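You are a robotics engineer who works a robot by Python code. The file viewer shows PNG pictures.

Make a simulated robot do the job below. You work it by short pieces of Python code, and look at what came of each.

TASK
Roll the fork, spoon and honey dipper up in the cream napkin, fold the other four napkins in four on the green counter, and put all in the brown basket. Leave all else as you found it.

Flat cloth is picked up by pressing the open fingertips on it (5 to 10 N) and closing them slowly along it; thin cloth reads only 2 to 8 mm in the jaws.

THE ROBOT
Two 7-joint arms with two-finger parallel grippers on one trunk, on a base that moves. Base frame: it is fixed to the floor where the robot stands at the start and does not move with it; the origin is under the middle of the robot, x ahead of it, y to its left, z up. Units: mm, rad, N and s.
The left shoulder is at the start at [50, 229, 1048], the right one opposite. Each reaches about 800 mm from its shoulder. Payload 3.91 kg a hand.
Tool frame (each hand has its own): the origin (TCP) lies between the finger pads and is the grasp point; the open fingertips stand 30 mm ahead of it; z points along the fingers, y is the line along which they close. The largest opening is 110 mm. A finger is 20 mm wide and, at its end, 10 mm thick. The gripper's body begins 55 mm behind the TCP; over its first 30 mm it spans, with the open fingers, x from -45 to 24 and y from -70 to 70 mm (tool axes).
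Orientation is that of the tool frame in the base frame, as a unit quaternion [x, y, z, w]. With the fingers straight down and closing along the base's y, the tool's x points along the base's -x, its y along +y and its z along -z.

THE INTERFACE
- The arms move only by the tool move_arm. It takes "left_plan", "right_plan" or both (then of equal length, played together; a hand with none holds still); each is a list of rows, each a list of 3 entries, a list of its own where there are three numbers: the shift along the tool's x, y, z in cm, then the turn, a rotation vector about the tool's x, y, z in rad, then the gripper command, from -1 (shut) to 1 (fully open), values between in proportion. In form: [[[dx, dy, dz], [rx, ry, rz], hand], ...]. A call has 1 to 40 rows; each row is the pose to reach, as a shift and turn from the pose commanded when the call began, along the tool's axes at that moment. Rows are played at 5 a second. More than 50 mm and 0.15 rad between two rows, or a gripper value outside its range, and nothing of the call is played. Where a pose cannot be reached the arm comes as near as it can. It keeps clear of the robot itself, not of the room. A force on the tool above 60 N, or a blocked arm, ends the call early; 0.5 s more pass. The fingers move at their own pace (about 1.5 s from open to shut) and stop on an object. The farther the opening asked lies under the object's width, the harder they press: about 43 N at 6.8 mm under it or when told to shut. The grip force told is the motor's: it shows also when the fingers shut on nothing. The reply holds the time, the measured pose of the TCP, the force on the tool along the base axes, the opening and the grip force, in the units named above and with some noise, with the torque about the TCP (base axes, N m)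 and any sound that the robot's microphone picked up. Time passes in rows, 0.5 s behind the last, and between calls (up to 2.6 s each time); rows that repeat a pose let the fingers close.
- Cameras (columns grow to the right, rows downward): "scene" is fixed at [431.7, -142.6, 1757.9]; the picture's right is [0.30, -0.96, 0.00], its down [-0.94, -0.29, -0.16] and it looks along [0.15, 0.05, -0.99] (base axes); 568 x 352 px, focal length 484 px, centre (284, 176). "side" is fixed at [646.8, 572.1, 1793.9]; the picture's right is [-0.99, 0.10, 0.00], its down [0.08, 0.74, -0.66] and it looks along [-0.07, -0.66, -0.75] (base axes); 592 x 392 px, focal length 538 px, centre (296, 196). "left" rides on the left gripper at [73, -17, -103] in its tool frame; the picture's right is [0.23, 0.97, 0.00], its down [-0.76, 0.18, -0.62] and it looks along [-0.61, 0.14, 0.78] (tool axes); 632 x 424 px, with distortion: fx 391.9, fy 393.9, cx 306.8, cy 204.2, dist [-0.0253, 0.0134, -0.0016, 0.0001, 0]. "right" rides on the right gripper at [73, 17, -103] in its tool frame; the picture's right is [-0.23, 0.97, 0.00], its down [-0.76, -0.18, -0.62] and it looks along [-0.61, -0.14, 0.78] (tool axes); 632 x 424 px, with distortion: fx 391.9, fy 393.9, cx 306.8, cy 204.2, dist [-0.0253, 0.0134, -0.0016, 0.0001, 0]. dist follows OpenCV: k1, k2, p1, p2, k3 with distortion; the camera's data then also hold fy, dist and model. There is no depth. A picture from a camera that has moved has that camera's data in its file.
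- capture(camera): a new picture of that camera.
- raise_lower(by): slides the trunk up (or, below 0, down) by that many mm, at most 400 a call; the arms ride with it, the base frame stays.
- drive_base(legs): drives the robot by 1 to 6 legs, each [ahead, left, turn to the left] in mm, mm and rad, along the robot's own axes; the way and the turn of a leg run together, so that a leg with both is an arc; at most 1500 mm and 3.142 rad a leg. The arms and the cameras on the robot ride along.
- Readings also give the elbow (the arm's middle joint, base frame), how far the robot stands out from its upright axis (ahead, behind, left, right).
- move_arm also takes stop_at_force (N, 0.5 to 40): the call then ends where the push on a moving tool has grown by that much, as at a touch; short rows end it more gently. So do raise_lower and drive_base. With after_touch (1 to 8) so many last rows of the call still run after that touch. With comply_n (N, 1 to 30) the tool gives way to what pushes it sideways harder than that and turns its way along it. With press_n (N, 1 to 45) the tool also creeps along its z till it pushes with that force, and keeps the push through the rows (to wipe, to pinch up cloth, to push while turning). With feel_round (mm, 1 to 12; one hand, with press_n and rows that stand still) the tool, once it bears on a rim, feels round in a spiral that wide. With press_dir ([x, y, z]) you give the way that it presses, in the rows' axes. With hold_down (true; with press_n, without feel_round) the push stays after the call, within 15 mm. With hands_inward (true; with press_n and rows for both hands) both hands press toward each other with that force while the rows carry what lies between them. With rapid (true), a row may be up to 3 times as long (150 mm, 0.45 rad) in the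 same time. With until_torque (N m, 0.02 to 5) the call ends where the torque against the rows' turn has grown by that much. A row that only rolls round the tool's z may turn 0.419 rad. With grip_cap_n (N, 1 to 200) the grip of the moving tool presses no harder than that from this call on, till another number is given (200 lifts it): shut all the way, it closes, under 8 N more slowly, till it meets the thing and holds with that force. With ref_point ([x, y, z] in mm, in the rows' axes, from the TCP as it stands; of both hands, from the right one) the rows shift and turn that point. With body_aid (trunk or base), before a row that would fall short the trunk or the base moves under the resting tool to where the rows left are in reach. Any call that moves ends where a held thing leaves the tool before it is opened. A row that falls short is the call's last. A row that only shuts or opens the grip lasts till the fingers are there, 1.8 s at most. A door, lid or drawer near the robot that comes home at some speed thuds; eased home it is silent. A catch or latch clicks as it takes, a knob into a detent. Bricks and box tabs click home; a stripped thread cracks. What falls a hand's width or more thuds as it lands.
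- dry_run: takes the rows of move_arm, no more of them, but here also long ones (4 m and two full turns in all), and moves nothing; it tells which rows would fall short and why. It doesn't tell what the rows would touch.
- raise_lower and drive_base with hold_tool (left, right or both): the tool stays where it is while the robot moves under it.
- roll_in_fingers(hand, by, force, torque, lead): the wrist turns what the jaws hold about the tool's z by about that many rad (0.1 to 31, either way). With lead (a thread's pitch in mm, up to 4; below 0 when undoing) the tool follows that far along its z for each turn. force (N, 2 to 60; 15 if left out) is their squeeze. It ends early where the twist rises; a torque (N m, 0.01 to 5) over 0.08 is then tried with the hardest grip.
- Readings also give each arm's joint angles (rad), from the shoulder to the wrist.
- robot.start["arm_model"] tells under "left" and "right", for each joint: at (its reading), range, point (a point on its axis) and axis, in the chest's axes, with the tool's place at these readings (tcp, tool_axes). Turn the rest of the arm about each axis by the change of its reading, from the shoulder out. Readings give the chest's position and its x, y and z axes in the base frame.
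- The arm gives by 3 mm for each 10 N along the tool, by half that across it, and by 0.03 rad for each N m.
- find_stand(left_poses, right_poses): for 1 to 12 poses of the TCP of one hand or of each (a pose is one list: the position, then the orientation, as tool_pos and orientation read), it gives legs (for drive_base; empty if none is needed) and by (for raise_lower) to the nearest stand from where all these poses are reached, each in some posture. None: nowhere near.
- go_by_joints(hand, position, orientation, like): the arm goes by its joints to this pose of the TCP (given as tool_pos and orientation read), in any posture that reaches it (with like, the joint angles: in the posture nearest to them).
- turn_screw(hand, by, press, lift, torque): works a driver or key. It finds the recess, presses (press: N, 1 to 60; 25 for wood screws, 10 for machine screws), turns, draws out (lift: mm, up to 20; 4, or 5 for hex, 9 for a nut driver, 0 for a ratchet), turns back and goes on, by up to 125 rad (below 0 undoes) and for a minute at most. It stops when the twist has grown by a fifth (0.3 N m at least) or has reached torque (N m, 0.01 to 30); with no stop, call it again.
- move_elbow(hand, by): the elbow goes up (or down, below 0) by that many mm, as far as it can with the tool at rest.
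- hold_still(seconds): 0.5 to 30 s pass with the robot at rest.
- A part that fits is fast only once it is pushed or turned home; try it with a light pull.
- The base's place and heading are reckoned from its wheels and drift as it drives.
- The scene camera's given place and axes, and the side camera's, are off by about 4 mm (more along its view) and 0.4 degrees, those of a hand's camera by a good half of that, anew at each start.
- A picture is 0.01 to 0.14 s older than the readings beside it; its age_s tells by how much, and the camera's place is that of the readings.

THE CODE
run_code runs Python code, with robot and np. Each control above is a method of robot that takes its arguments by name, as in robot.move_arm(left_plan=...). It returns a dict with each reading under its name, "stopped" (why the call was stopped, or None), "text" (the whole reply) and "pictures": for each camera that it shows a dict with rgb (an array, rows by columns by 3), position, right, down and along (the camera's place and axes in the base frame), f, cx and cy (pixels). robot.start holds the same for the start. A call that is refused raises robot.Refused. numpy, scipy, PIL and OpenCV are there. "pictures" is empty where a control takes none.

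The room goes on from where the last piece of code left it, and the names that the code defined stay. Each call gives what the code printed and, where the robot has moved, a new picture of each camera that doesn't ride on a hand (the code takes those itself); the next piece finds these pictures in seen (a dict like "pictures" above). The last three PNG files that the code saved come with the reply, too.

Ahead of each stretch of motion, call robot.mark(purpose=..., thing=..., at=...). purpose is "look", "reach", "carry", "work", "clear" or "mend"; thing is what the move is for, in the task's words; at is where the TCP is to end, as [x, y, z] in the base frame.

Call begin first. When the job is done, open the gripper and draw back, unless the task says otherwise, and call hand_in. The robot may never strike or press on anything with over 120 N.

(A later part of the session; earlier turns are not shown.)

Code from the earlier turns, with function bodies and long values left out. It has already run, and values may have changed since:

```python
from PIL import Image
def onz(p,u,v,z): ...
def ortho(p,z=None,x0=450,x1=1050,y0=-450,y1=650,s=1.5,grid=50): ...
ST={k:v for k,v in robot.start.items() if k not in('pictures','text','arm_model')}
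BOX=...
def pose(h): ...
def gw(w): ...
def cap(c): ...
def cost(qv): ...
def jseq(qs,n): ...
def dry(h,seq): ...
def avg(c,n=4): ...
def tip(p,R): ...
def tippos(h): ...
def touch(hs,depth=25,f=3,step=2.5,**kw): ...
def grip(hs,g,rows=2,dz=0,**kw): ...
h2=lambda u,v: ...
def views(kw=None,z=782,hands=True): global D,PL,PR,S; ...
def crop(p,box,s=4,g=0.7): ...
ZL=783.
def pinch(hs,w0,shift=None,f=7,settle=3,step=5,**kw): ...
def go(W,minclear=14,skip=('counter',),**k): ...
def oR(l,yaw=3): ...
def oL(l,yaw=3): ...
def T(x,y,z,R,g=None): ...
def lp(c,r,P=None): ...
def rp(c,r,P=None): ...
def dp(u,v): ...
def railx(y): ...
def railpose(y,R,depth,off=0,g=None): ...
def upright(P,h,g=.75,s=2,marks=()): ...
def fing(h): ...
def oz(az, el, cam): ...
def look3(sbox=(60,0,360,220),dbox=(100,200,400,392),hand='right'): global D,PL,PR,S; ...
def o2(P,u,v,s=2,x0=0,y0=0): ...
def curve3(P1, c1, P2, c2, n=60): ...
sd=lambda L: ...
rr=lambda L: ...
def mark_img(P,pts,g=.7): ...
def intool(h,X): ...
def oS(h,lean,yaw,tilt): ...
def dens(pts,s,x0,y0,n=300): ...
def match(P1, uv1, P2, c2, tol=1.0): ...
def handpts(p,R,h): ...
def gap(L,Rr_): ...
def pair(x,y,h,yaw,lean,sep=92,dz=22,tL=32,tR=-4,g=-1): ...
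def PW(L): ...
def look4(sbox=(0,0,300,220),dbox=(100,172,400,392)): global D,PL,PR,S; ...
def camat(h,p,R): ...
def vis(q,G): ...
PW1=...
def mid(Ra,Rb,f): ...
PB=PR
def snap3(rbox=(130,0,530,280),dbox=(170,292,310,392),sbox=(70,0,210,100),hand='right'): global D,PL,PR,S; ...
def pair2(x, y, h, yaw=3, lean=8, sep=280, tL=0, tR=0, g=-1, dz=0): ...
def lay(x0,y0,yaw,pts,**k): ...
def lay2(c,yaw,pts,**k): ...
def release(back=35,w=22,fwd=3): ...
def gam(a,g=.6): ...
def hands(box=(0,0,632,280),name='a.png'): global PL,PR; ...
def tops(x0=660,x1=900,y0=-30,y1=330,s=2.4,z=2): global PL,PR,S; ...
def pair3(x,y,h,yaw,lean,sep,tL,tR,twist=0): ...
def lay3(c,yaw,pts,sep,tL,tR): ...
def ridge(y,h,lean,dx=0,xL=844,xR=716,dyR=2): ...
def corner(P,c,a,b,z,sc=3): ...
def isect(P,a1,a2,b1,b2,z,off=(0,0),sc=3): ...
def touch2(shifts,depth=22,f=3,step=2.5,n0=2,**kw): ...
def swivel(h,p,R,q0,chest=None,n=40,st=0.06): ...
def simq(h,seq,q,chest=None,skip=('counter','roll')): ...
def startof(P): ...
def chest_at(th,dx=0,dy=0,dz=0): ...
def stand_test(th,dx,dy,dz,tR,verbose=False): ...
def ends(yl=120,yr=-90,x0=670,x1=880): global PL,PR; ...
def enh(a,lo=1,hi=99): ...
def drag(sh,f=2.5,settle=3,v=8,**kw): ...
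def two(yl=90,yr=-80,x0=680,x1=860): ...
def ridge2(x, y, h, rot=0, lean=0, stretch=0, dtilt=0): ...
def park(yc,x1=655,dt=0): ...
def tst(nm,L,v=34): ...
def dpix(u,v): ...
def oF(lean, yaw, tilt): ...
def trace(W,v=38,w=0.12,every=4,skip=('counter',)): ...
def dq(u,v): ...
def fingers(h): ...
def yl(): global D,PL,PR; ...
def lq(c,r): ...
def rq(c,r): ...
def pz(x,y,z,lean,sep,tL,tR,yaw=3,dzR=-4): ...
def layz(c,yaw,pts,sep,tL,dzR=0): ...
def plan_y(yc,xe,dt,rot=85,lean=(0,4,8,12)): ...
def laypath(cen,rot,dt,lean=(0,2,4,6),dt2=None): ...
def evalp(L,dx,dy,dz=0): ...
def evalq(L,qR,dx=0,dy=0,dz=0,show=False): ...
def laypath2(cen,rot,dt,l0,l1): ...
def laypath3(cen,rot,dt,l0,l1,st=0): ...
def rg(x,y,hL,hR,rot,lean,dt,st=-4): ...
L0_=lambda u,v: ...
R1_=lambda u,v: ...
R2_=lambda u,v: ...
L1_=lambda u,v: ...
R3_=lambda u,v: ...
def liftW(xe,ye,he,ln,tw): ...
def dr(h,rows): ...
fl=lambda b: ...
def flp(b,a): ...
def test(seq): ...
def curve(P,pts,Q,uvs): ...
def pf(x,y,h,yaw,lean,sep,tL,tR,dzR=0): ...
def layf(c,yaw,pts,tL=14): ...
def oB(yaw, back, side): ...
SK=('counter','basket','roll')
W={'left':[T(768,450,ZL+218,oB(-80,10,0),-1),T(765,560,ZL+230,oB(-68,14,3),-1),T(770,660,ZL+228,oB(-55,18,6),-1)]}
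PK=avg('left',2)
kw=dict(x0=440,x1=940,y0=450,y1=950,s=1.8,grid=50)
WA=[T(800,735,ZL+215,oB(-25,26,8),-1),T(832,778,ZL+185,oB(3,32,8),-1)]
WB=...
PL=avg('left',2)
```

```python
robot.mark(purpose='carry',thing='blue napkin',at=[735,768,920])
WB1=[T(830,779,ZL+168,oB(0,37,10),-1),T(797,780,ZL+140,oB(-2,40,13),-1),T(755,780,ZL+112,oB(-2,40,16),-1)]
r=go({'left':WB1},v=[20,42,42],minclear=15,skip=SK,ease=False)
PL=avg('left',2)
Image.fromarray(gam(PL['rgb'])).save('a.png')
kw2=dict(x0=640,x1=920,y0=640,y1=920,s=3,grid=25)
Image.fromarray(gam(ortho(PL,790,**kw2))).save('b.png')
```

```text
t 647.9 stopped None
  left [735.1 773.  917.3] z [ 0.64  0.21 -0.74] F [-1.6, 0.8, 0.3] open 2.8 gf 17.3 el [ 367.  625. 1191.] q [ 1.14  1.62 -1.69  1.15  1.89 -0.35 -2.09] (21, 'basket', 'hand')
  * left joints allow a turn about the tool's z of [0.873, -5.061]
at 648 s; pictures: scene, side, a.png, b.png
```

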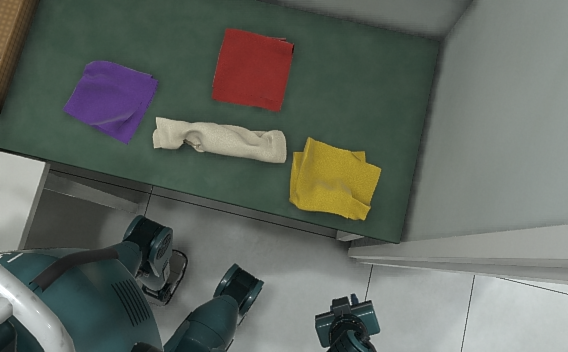

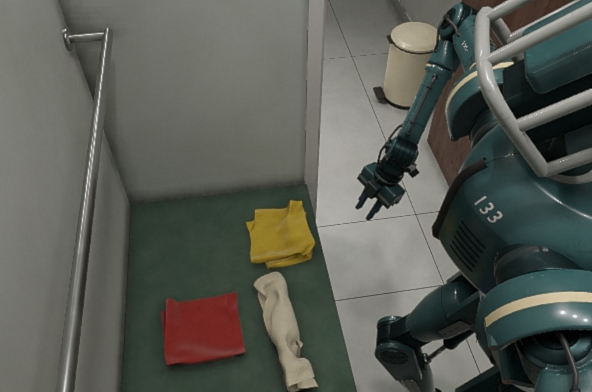

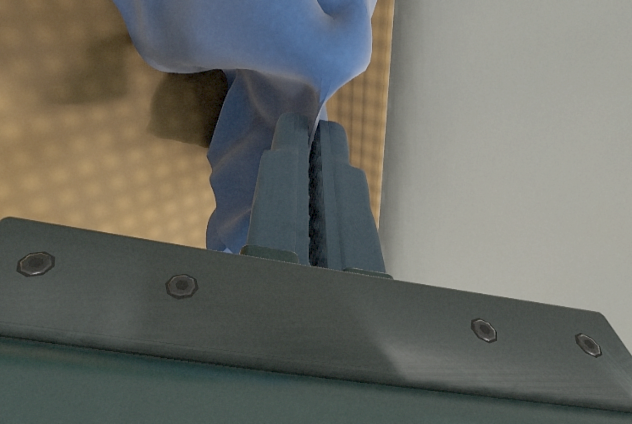

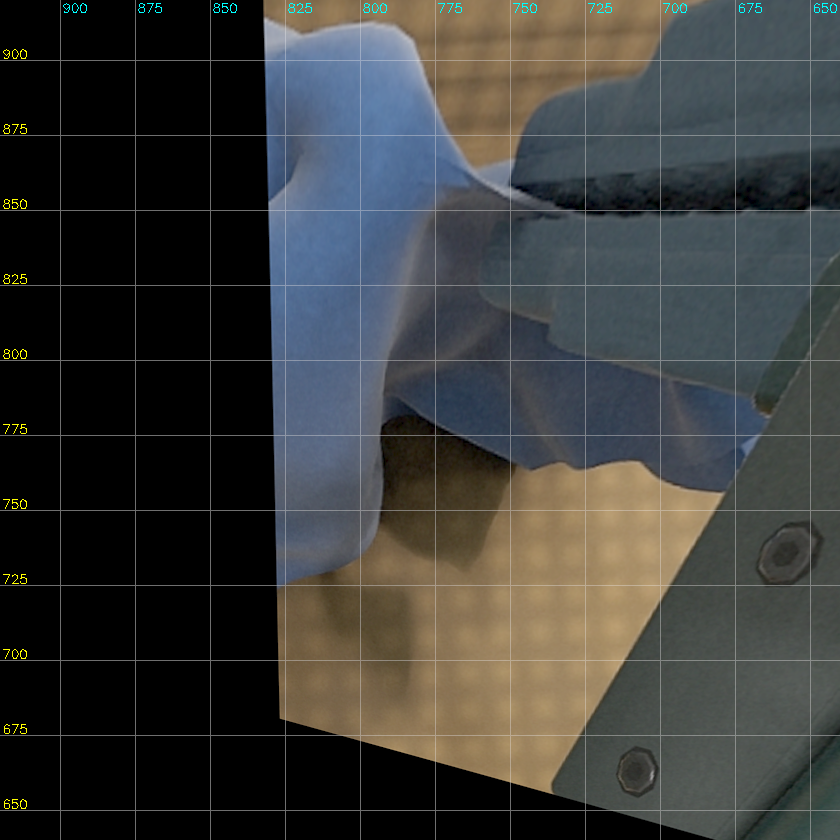

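```python
WM=[T(752,755,ZL+180,oB(-12,30,10),-1),T(745,620,ZL+212,oB(-48,18,3),-1),T(738,470,ZL+208,oB(-80,10,0),-1),T(736,452,ZL+165,oB(-86,8,-4),-1)]
WC=[T(735,520,ZL+148,oB(-87,8,-8),-1),T(733,585,ZL+108,oB(-86,8,-10),-1),T(731,640,ZL+62,oB(-82,8,-8),-1),T(728,690,ZL+34,oB(-72,10,-4),-1)]
WD=[T(716,738,ZL+26,oB(-42,14,0),-1),T(695,770,ZL+22,oB(-15,18,0),-1),T(676,780,ZL+19,oB(3,20,0),-1)]
trace({'left':WM+WC+WD},v=34,every=3,skip=SK)
```

```text
left 2 0 [ 1.28  1.65 -1.45  1.2   1.63 -0.88 -2.11] [ 361.  626. 1198.] (120, 'back', 'hand')
    left 5 0 [ 1.33  1.64 -1.35  1.39  1.53 -1.15 -2.24] [ 364.  625. 1199.] (119, 'back', 'hand')
    left 8 0 [ 1.35  1.57 -1.32  1.58  1.48 -1.33 -2.32] [ 384.  621. 1195.] (106, 'back', 'hand')
    left 11 0 [ 1.37  1.43 -1.31  1.73  1.46 -1.47 -2.4 ] [ 423.  607. 1187.] (99, 'back', 'hand')
    left 14 0 [ 1.27  1.42 -1.36  1.66  1.55 -1.33 -2.64] [ 425.  606. 1180.] (95, 'back', 'hand')
    left 17 11 [ 1.15  1.48 -1.37  1.35  1.75 -1.2  -2.98] [ 409.  612. 1178.] (90, 'back', 'hand')
    left 20 45 [ 0.61  1.35 -0.84  1.01  1.69 -1.17 -2.98] [ 420.  602. 1134.] (90, 'back', 'hand')
    left 23 11 [ 0.46  1.28 -0.62  0.81  1.6  -1.12 -2.98] [ 419.  596. 1111.] (106, 'back', 'hand')
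    left 26 0 [ 0.39  1.3  -0.6   0.78  1.66 -1.03 -2.75] [ 411.  601. 1115.] (131, 'back', 'hand')
    left 29 0 [ 0.27  1.33 -0.55  0.74  1.8  -0.96 -2.52] [ 400.  606. 1118.] (103, 'left', 'hand')
    left 32 0 [ 0.08  1.39 -0.52  0.78  2.   -0.86 -2.27] [ 385.  614. 1131.] (91, 'left', 'hand')
    left 33 0 [ 0.05  1.4  -0.51  0.79  2.04 -0.85 -2.24] [ 383.  615. 1134.] (90, 'left', 'hand')
  worst (88, 'back', 'hand', 19)
left hand would fall short: row 18, 19, 20, 21, 22, 23, 24 (row 18: joint 7 at its end (1 is at the shoulder); short by 6.0 mm and 0.0 rad; another posture of the arm reaches the last pose; with body_aid the robot looks for a place from which the rows are in reach)
at 648 s; pictures: scene, side
```

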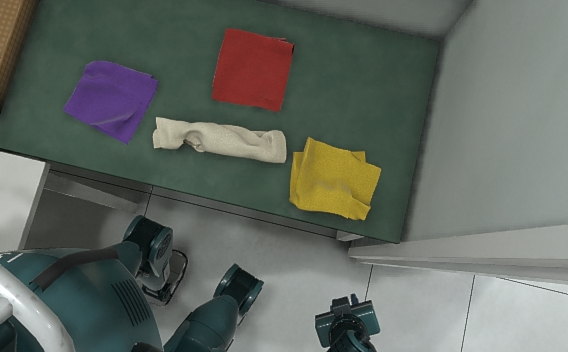

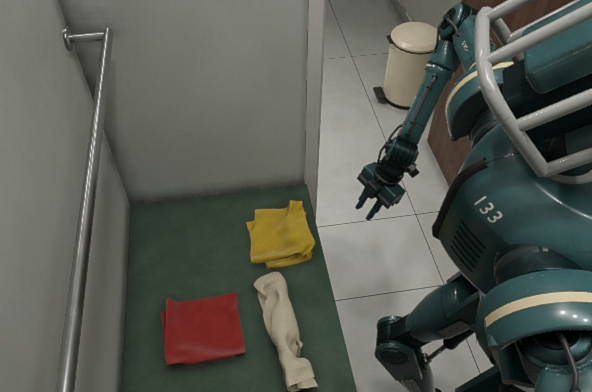

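```python
WM=[T(752,755,ZL+180,oB(-12,30,10),-1),T(748,620,ZL+212,oB(-46,18,4),-1),T(745,470,ZL+208,oB(-74,10,0),-1),T(744,452,ZL+165,oB(-77,8,0),-1)]
WC=[T(742,520,ZL+148,oB(-77,9,2),-1),T(738,585,ZL+108,oB(-75,10,4),-1),T(733,640,ZL+62,oB(-71,11,5),-1),T(727,690,ZL+34,oB(-62,12,5),-1)]
WD=[T(714,738,ZL+26,oB(-38,15,4),-1),T(695,770,ZL+22,oB(-14,18,2),-1),T(676,780,ZL+19,oB(3,20,0),-1)]
trace({'left':WM+WC+WD},v=34,every=3,skip=SK)
```

```text
left 2 0 [ 1.28  1.65 -1.45  1.2   1.63 -0.88 -2.1 ] [ 361.  626. 1198.] (120, 'back', 'hand')
    left 5 0 [ 1.33  1.63 -1.35  1.39  1.52 -1.15 -2.21] [ 366.  625. 1199.] (116, 'back', 'hand')
    left 8 0 [ 1.35  1.55 -1.31  1.58  1.46 -1.34 -2.27] [ 389.  619. 1194.] (103, 'back', 'hand')
    left 11 0 [ 1.37  1.4  -1.31  1.71  1.46 -1.48 -2.32] [ 433.  603. 1186.] (91, 'back', 'hand')
    left 14 0 [ 1.29  1.39 -1.37  1.67  1.42 -1.38 -2.43] [ 435.  601. 1177.] (88, 'back', 'hand')
    left 17 0 [ 1.19  1.47 -1.42  1.49  1.44 -1.19 -2.63] [ 411.  612. 1179.] (91, 'back', 'hand')
    left 20 0 [ 1.07  1.45 -1.5   1.22  1.57 -0.95 -2.76] [ 414.  610. 1168.] (98, 'back', 'hand')
    left 23 0 [ 0.99  1.42 -1.51  0.99  1.8  -0.84 -2.73] [ 418.  607. 1159.] (117, 'back', 'hand')
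    left 26 0 [ 0.92  1.42 -1.51  0.87  2.   -0.8  -2.6 ] [ 415.  608. 1156.] (132, 'left', 'hand')
    left 29 0 [ 0.85  1.44 -1.51  0.79  2.22 -0.77 -2.45] [ 409.  610. 1155.] (100, 'left', 'hand')
    left 32 0 [ 0.78  1.47 -1.52  0.79  2.38 -0.75 -2.34] [ 400.  614. 1159.] (90, 'left', 'hand')
  worst (88, 'back', 'hand', 13)
every row is in reach
at 648 s; pictures: scene, side
```

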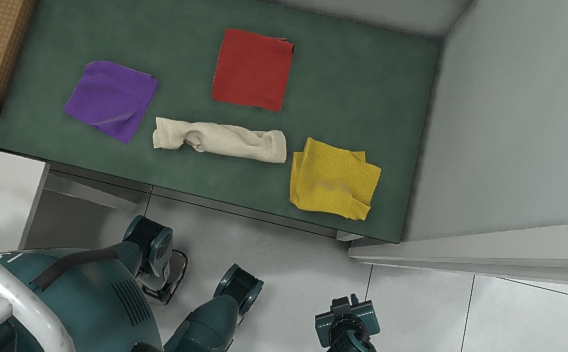

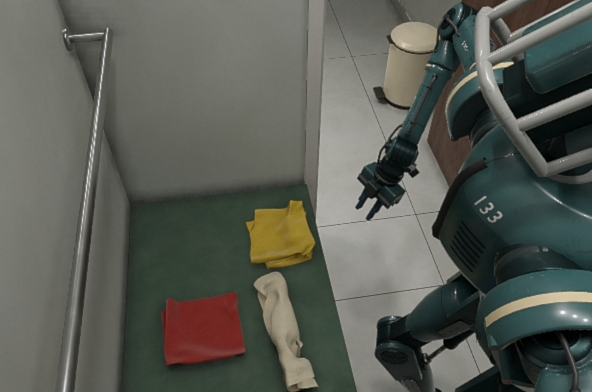

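```python
robot.mark(purpose='mend',thing='blue napkin',at=[727,637,874])
r=go({'left':WM+WC[:3]},v=[34,38,38,30,28,26,26],minclear=15,skip=SK)
PL=avg('left',2)
Image.fromarray(gam(PL['rgb'])).save('a.png')
kw2=dict(x0=600,x1=900,y0=460,y1=760,s=3,grid=25)
Image.fromarray(gam(ortho(PL,830,**kw2))).save('b.png')
```

```text
t 653.0 stopped None
  left [727.6 637.5 873.5] z [ 0.19  0.09 -0.98] F [-0.5, -0.2, 0.1] open 2.8 gf 17.2 el [ 412.  610. 1171.] q [ 1.08  1.46 -1.47  1.31  1.5  -1.   -2.73] (36, 'basket', 'hand')
  * left joints allow a turn about the tool's z of [0.175, -5.585]
at 653 s; pictures: scene, side, a.png, b.png
```

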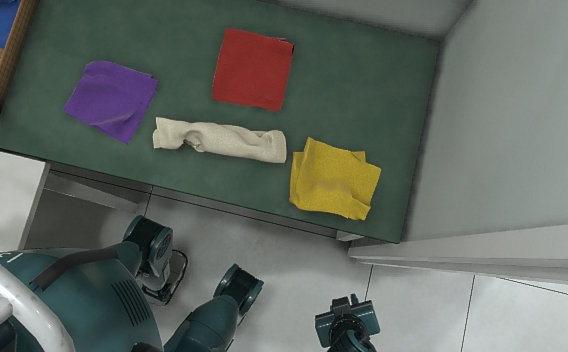

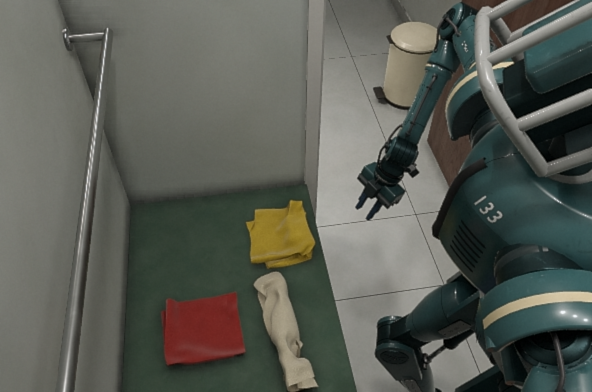

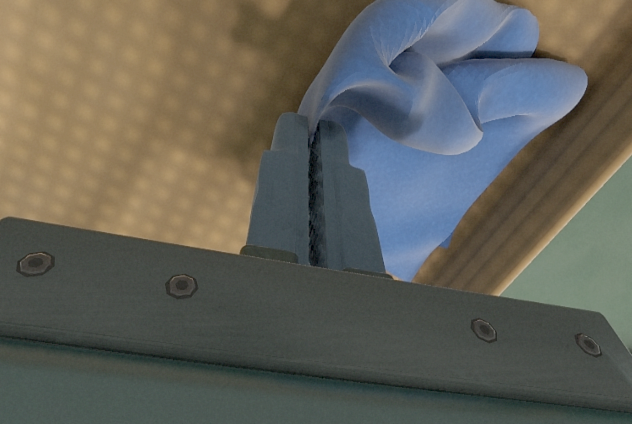

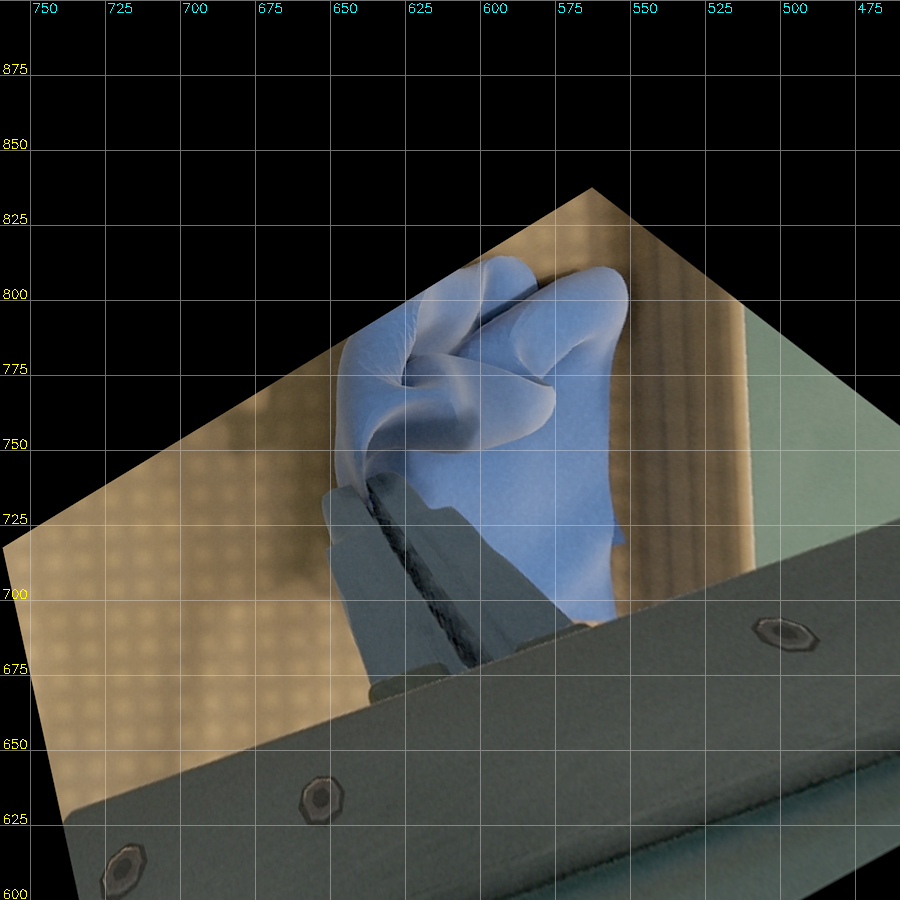

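```python
import inspect
PL=avg('left',3)
Image.fromarray(crop(PL,(0,0,632,424),2,0.7)).save('a.png')
PS=avg('scene',3);PD=avg('side',3)
Image.fromarray(np.vstack([crop(PS,(0,0,568,352),2,0.8),crop(PD,(0,0,568,392),2,0.8)])).save('b.png')
print(tippos('left'),pose('left'),ST['left_joint angles'])
```

```text
[733.38128831 640.25075539 844.19112677] (array([727.6, 637.5, 873.5]), array([[ 0.92815901,  0.31840833,  0.19270961],
       [ 0.30603783, -0.94759351,  0.09169185],
       [ 0.21180582, -0.02612818, -0.97696244]])) [1.08, 1.456, -1.468, 1.306, 1.504, -0.998, -2.73]
at 653 s; pictures: a.png, b.png
```

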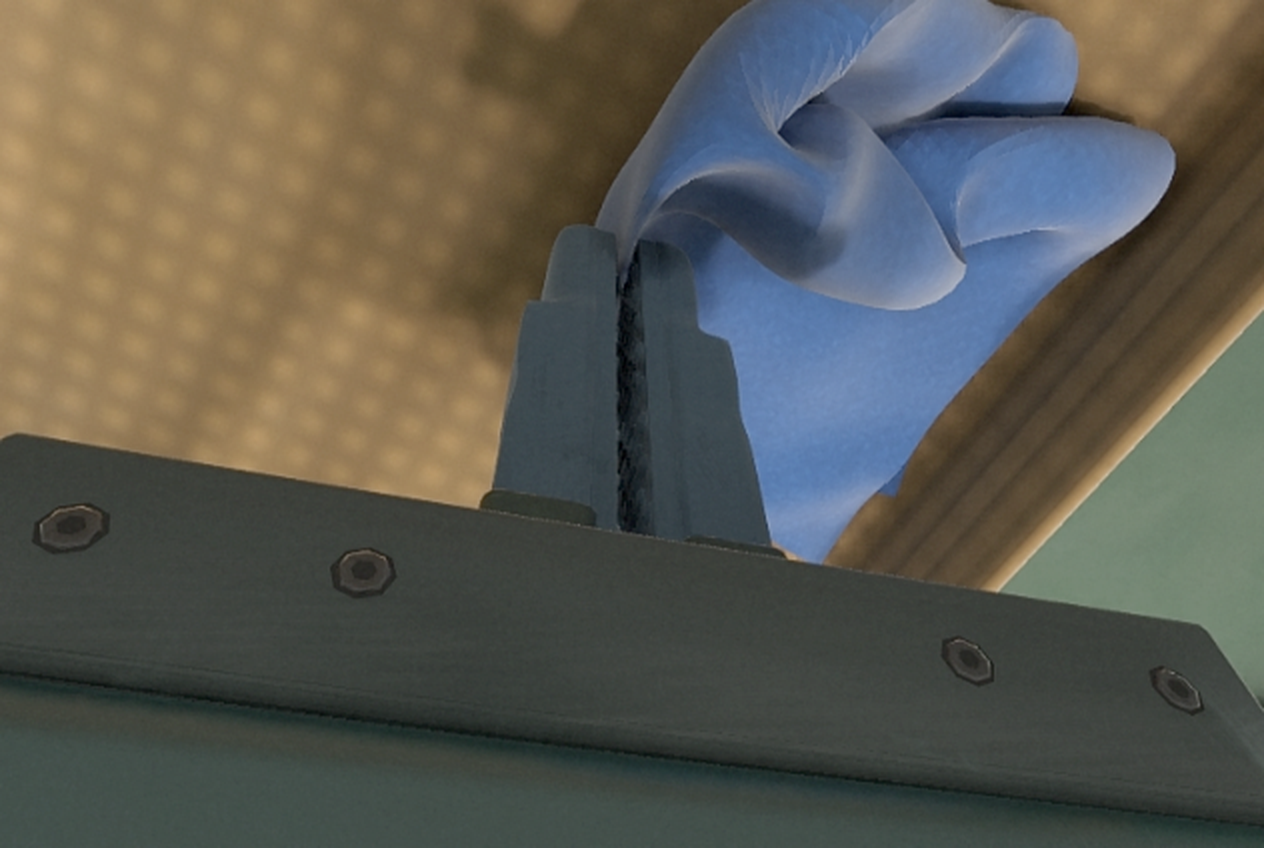

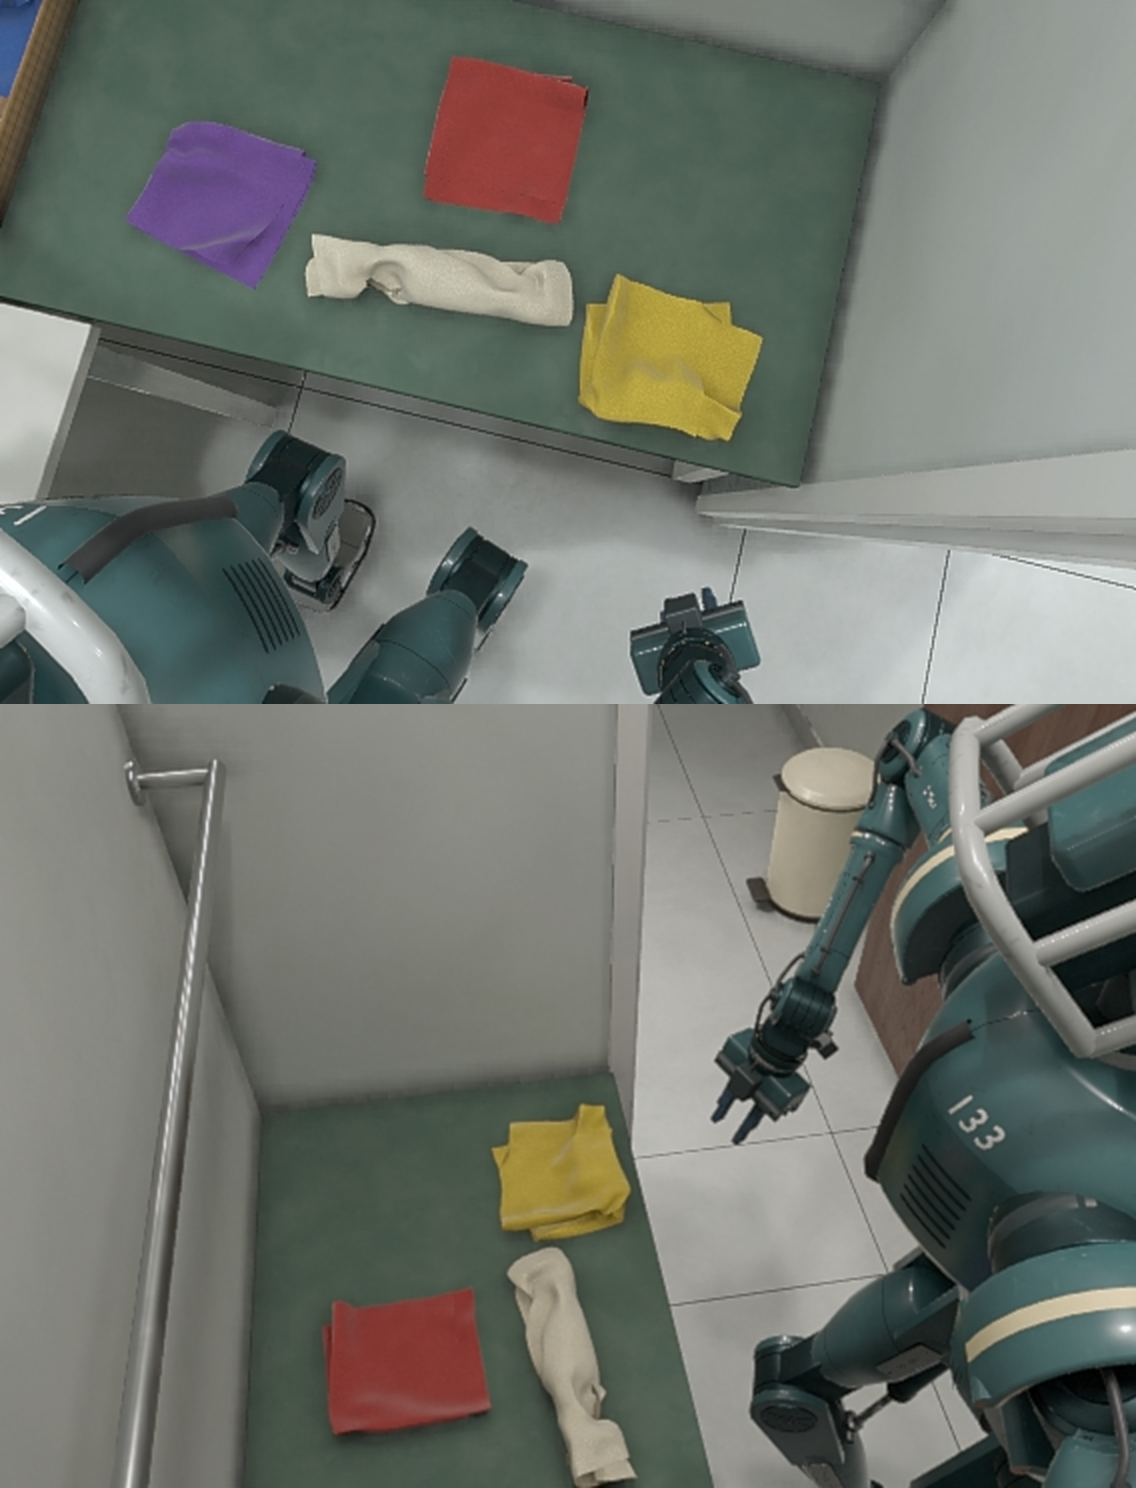

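```python
robot.mark(purpose='carry',thing='blue napkin',at=[float(v) for v in WD[-1][0].round()])
r=go({'left':WC[3:]+WD},skip=SK,v=24,w=0.11)
PL=avg('left',3)
Image.fromarray(crop(PL,(0,0,632,424),2,0.7)).save('a.png')
Image.fromarray(gam(ortho(PL,790,480,950,520,1000,2,50),0.7) if 'gam' in globals() else ortho(PL,790,480,950,520,1000,2,50)).save('b.png')
print(tippos('left'))
```

```text
t 656.5 stopped None
  left [665.1 779.7 830.1] z [ 0.34 -0.   -0.94] F [-0.6, 0.1, 0.6] open 2.8 gf 16.8 el [ 400.  613. 1159.] q [ 0.81  1.47 -1.56  0.79  2.39 -0.75 -2.34] (-23, 'basket', 'hand')
  * left joints allow a turn about the tool's z of [0.698, -5.411]
[675.38368425 779.64635163 801.91768356]
at 656 s; pictures: scene, side, a.png, b.png
```

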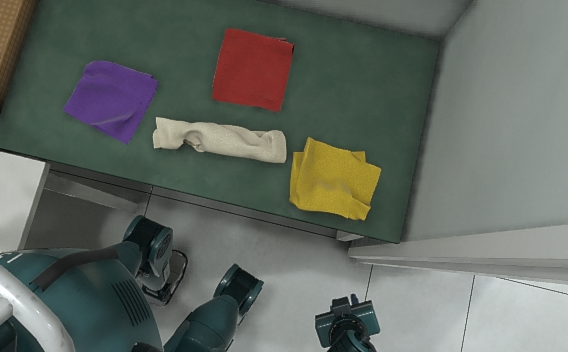

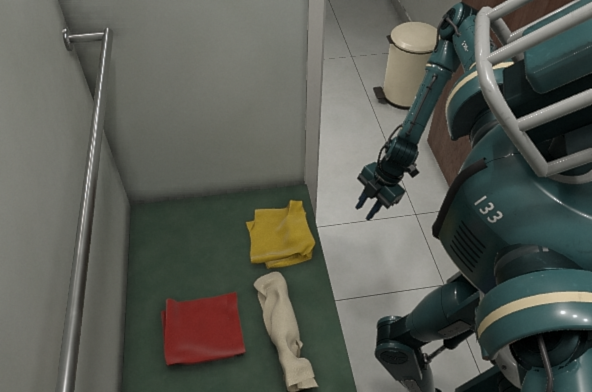

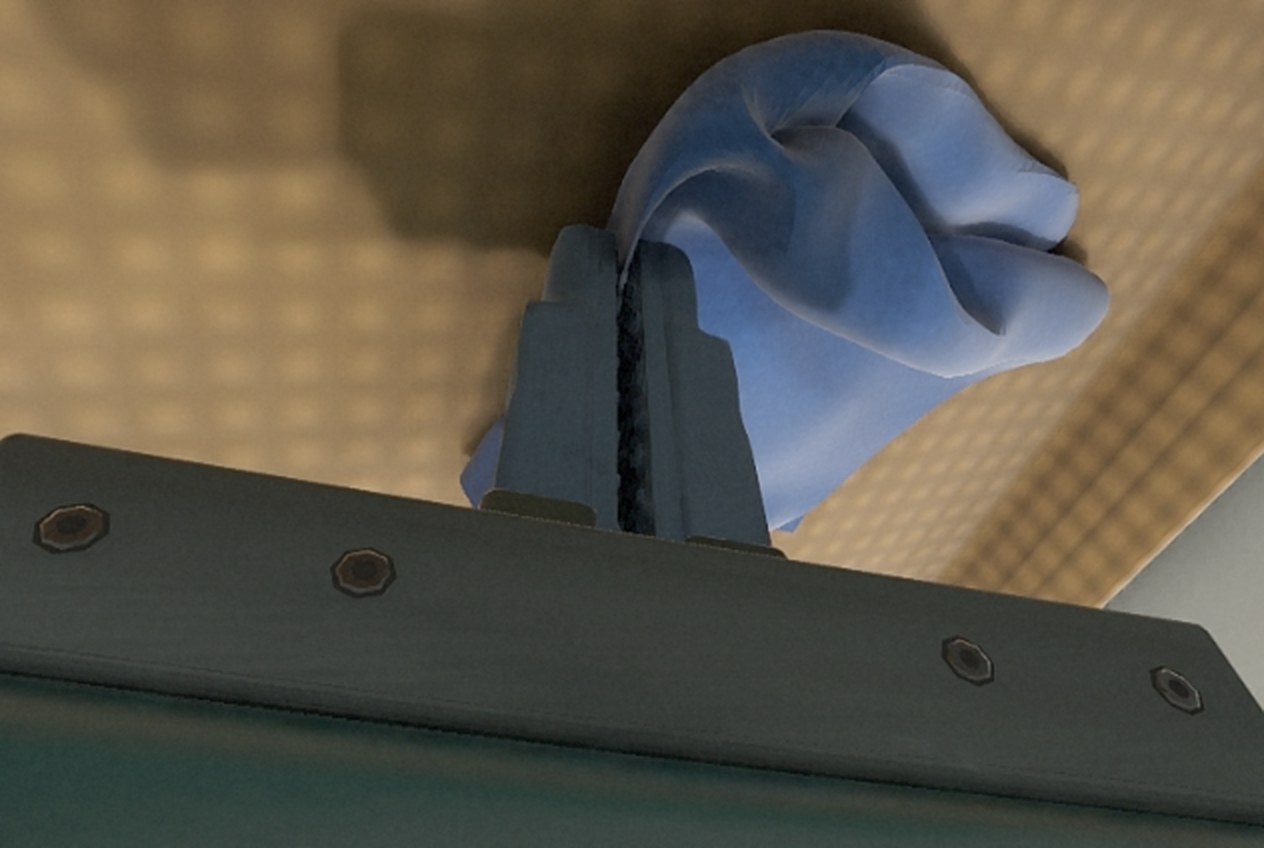

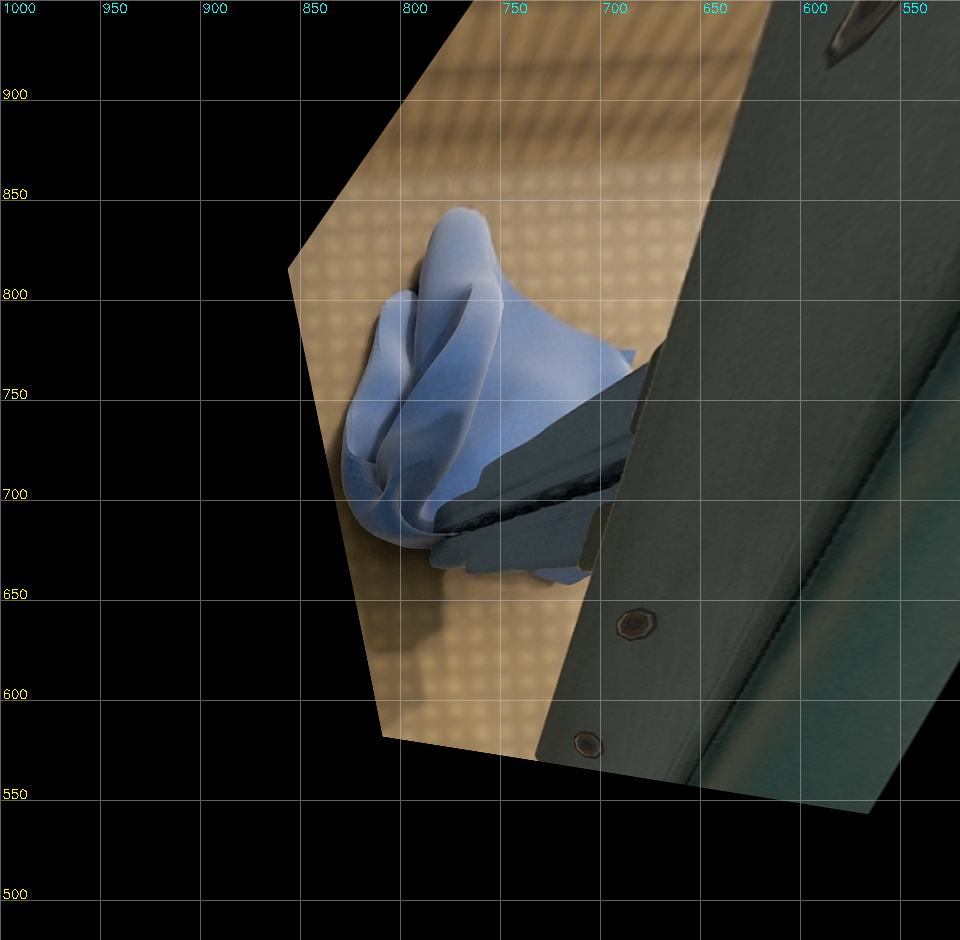

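```python
robot.mark(purpose='clear',thing='blue napkin',at=[660,760,930])
R1=oB(3,20,0)
r=go({'left':[T(672,780,ZL+19,R1,gw(24))]},skip=SK,hold=1)
W=[T(668,778,ZL+50,R1,gw(24)),T(690,745,ZL+125,oB(3,22,8),gw(30))]
trace({'left':W},skip=SK)
r=go({'left':W},skip=SK,v=30)
PL=avg('left',3)
Image.fromarray(crop(PL,(0,0,632,424),2,0.7)).save('a.png')
Image.fromarray(gam(ortho(PL,795,480,950,520,1000,2,50),0.7)).save('b.png')
print(tippos('left'))
```

```text
t 657.2 stopped None
  left [662.7 779.9 830.3] z [ 0.34 -0.   -0.94] F [-0.7, 0.3, 0.3] open 23.6 gf 0.1 el [ 398.  614. 1161.] q [ 0.8   1.48 -1.56  0.81  2.4  -0.74 -2.34] (-23, 'basket', 'hand')
  * left joints allow a turn about the tool's z of [0.698, -5.411]
    left 3 0 [ 0.92  1.73 -1.39  1.28  1.81 -0.77 -1.84] [ 343.  628. 1216.] (133, 'left', 'hand')
    left 4 0 [ 0.92  1.74 -1.35  1.32  1.74 -0.78 -1.77] [ 341.  628. 1218.] (143, 'left', 'hand')
  worst (91, 'left', 'hand', 0)
every row is in reach
t 658.9 stopped None
  left [678.9 741.7 935.4] z [ 0.37  0.13 -0.92] F [-1.0, 0.1, 0.2] open 29.8 gf 0.1 el [ 343.  628. 1220.] q [ 0.87  1.74 -1.32  1.31  1.76 -0.78 -1.77] (75, 'basket', 'hand')
  * left joints allow a turn about the tool's z of [1.222, -4.712]
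[690.06691258 745.5278206  907.82015495]
at 659 s; pictures: scene, side, a.png, b.png
```

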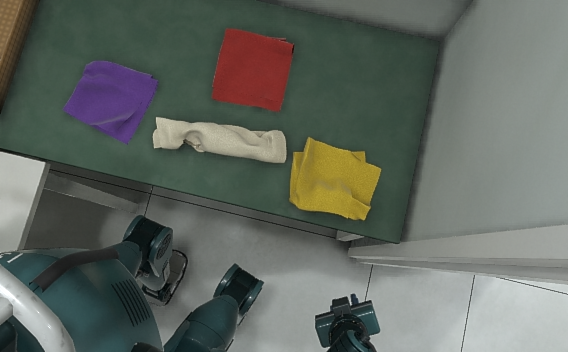

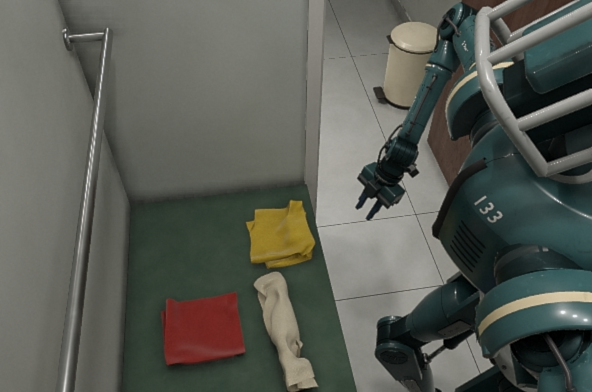

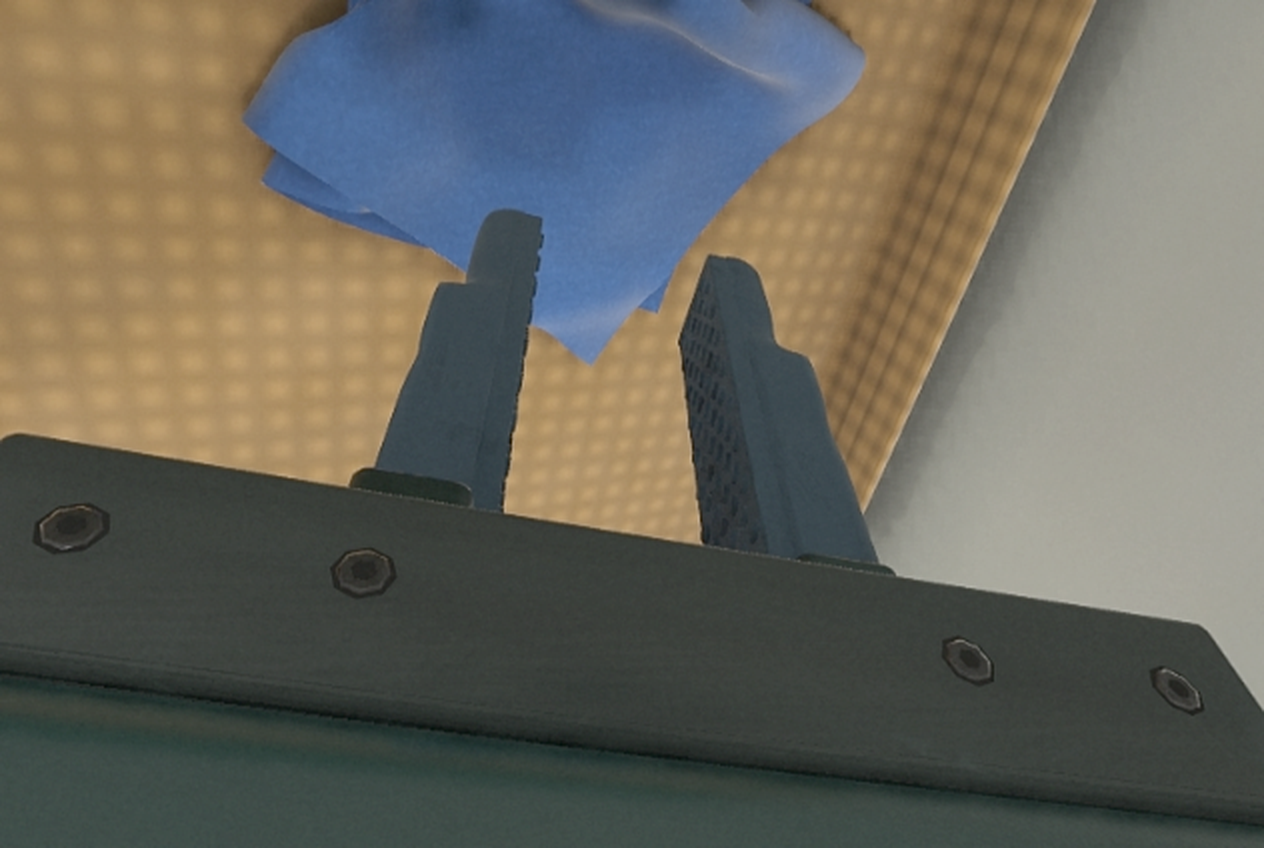

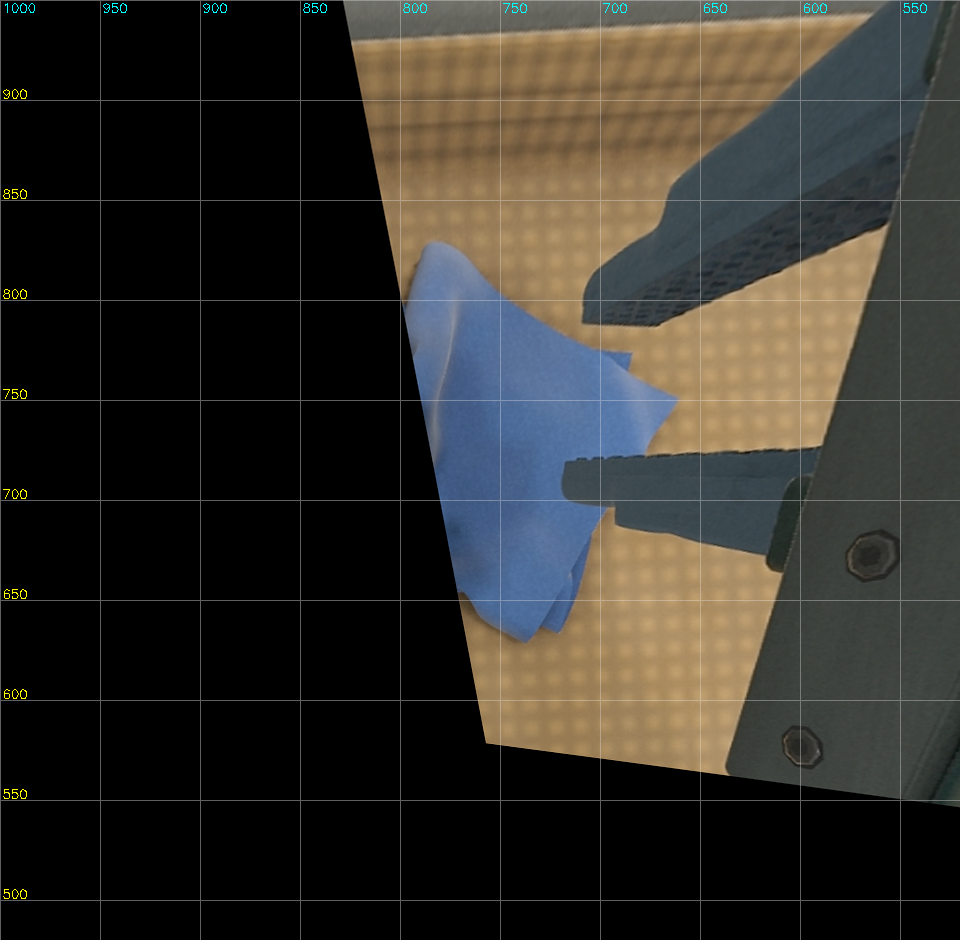

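```python
W=[T(680,735,ZL+190,oB(-5,18,42),gw(38))]
trace({'left':W},skip=SK)
robot.mark(purpose='look',thing='blue napkin in the basket',at=[float(v) for v in W[-1][0].round()])
r=go({'left':W},skip=SK,v=30)
PL=avg('left',3);PLb=PL
Image.fromarray(crop(PL,(0,0,632,424),2,0.7)).save('a.png')
Image.fromarray(gam(ortho(PL,792,450,950,500,1000,2,50),0.7)).save('b.png')
print(tippos('left'),PL['position'])
```

```text
left 3 0 [ 0.81  1.8  -1.2   1.59  1.18 -0.9  -1.39] [ 332.  627. 1235.] (172, 'back', 'hand')
    left 7 0 [ 0.77  1.8  -1.14  1.76  0.81 -1.12 -1.23] [ 334.  627. 1238.] (175, 'back', 'hand')
  worst (149, 'left', 'hand', 0)
every row is in reach
t 661.0 stopped None
  left [670.3 715.7 994.4] z [ 0.31  0.64 -0.7 ] F [-1.3, 0.2, -0.5] open 38.8 gf 0.0 el [ 332.  627. 1235.] q [ 0.82  1.8  -1.18  1.77  0.8  -1.13 -1.24] (110, 'basket', 'hand')
  * left joints allow a turn about the tool's z of [1.745, -4.363]
[679.69761133 734.82475287 973.28297537] [ 627.8  707.4 1113.6]
at 661 s; pictures: scene, side, a.png, b.png
```

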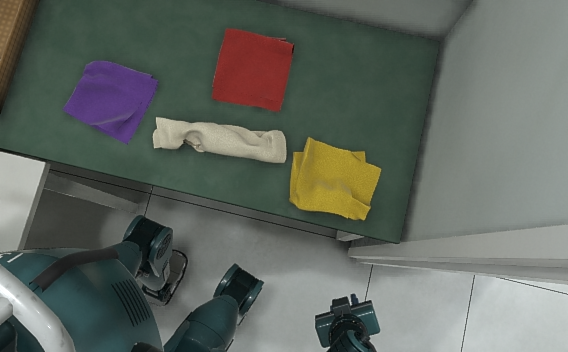

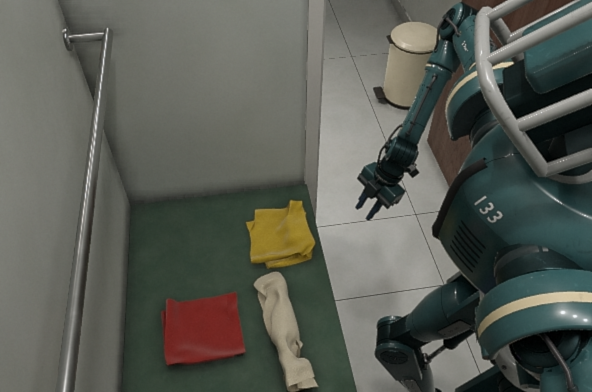

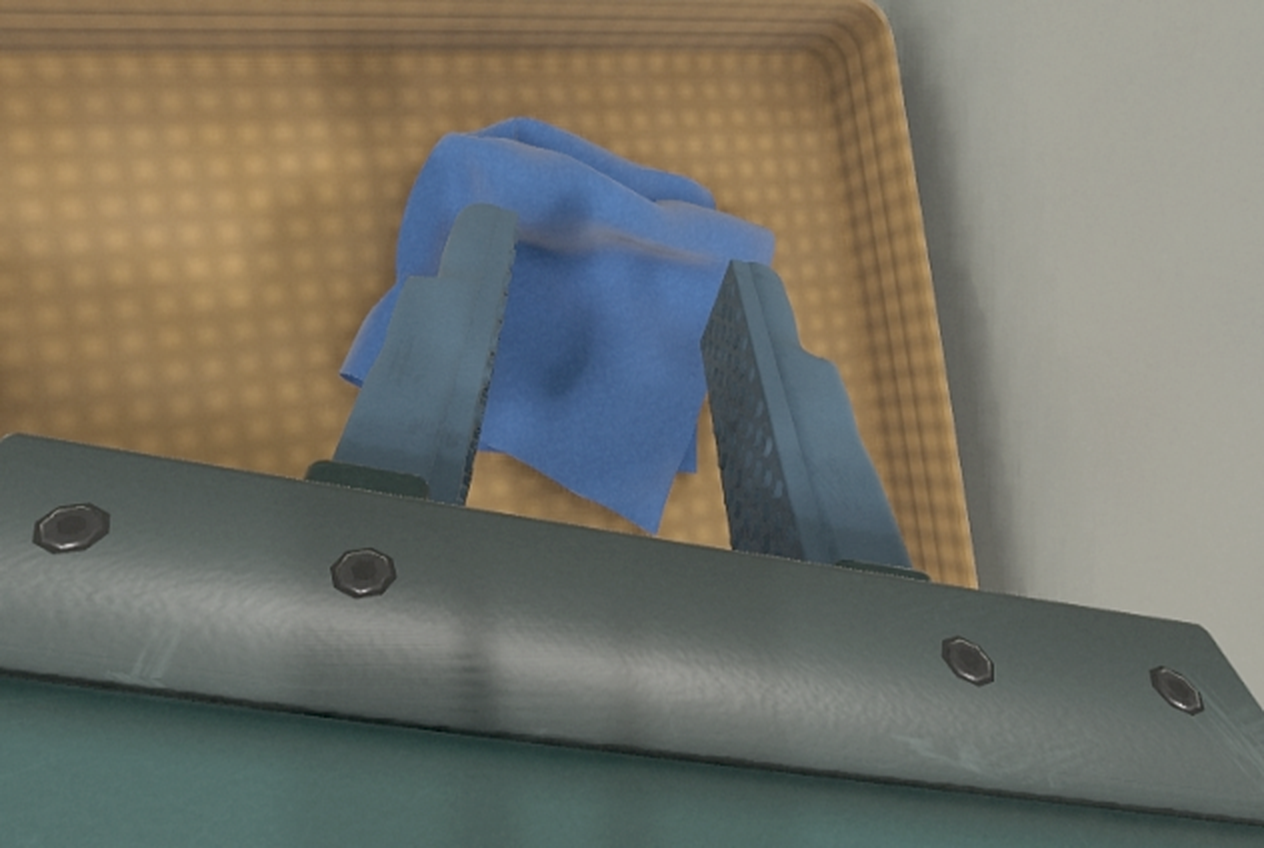

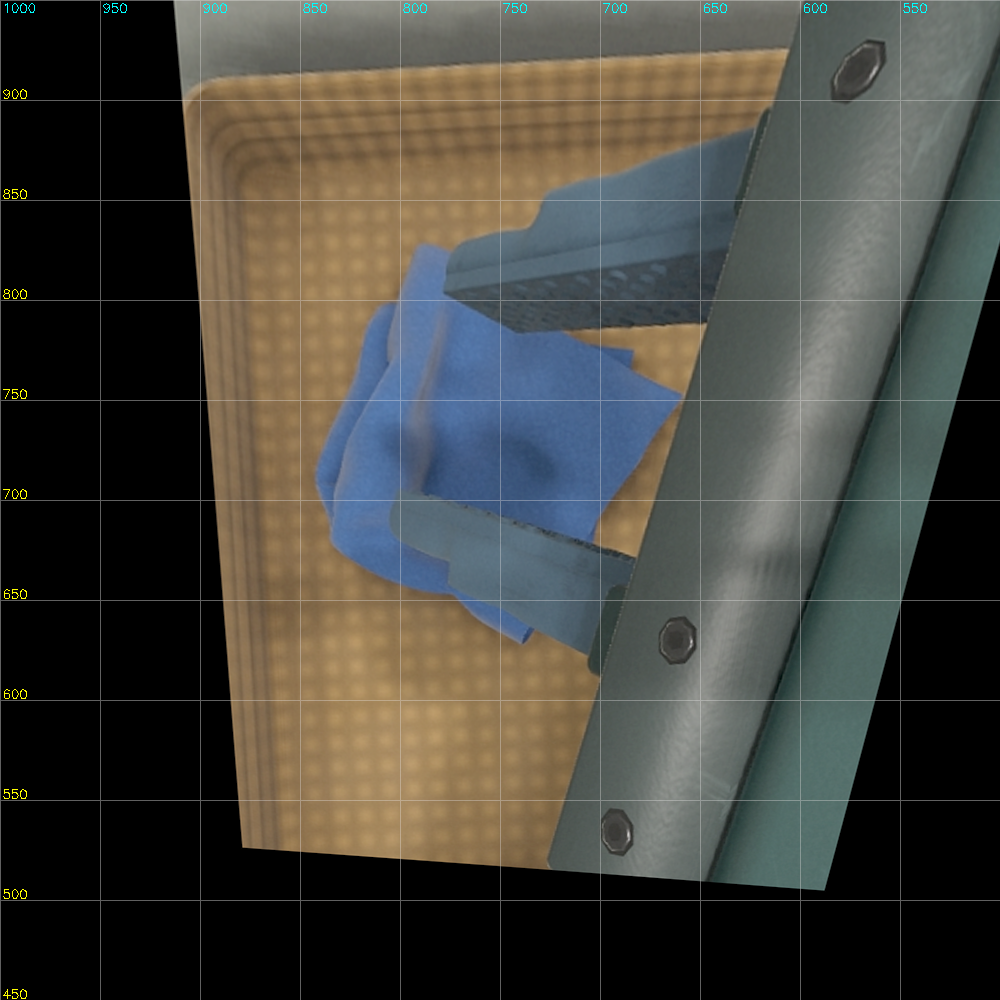

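```python
PL=avg('left',8);PLb=PL
a=crop(PL,(160,45,400,275),6,0.75).astype(float)
Image.fromarray(a.astype(np.uint8)).save('a.png')
g=a[...,2];g=np.clip((g-110)/(210-110),0,1)*255
Image.fromarray(g.astype(np.uint8)).save('b.png')
```

```text
at 661 s; pictures: a.png, b.png
```

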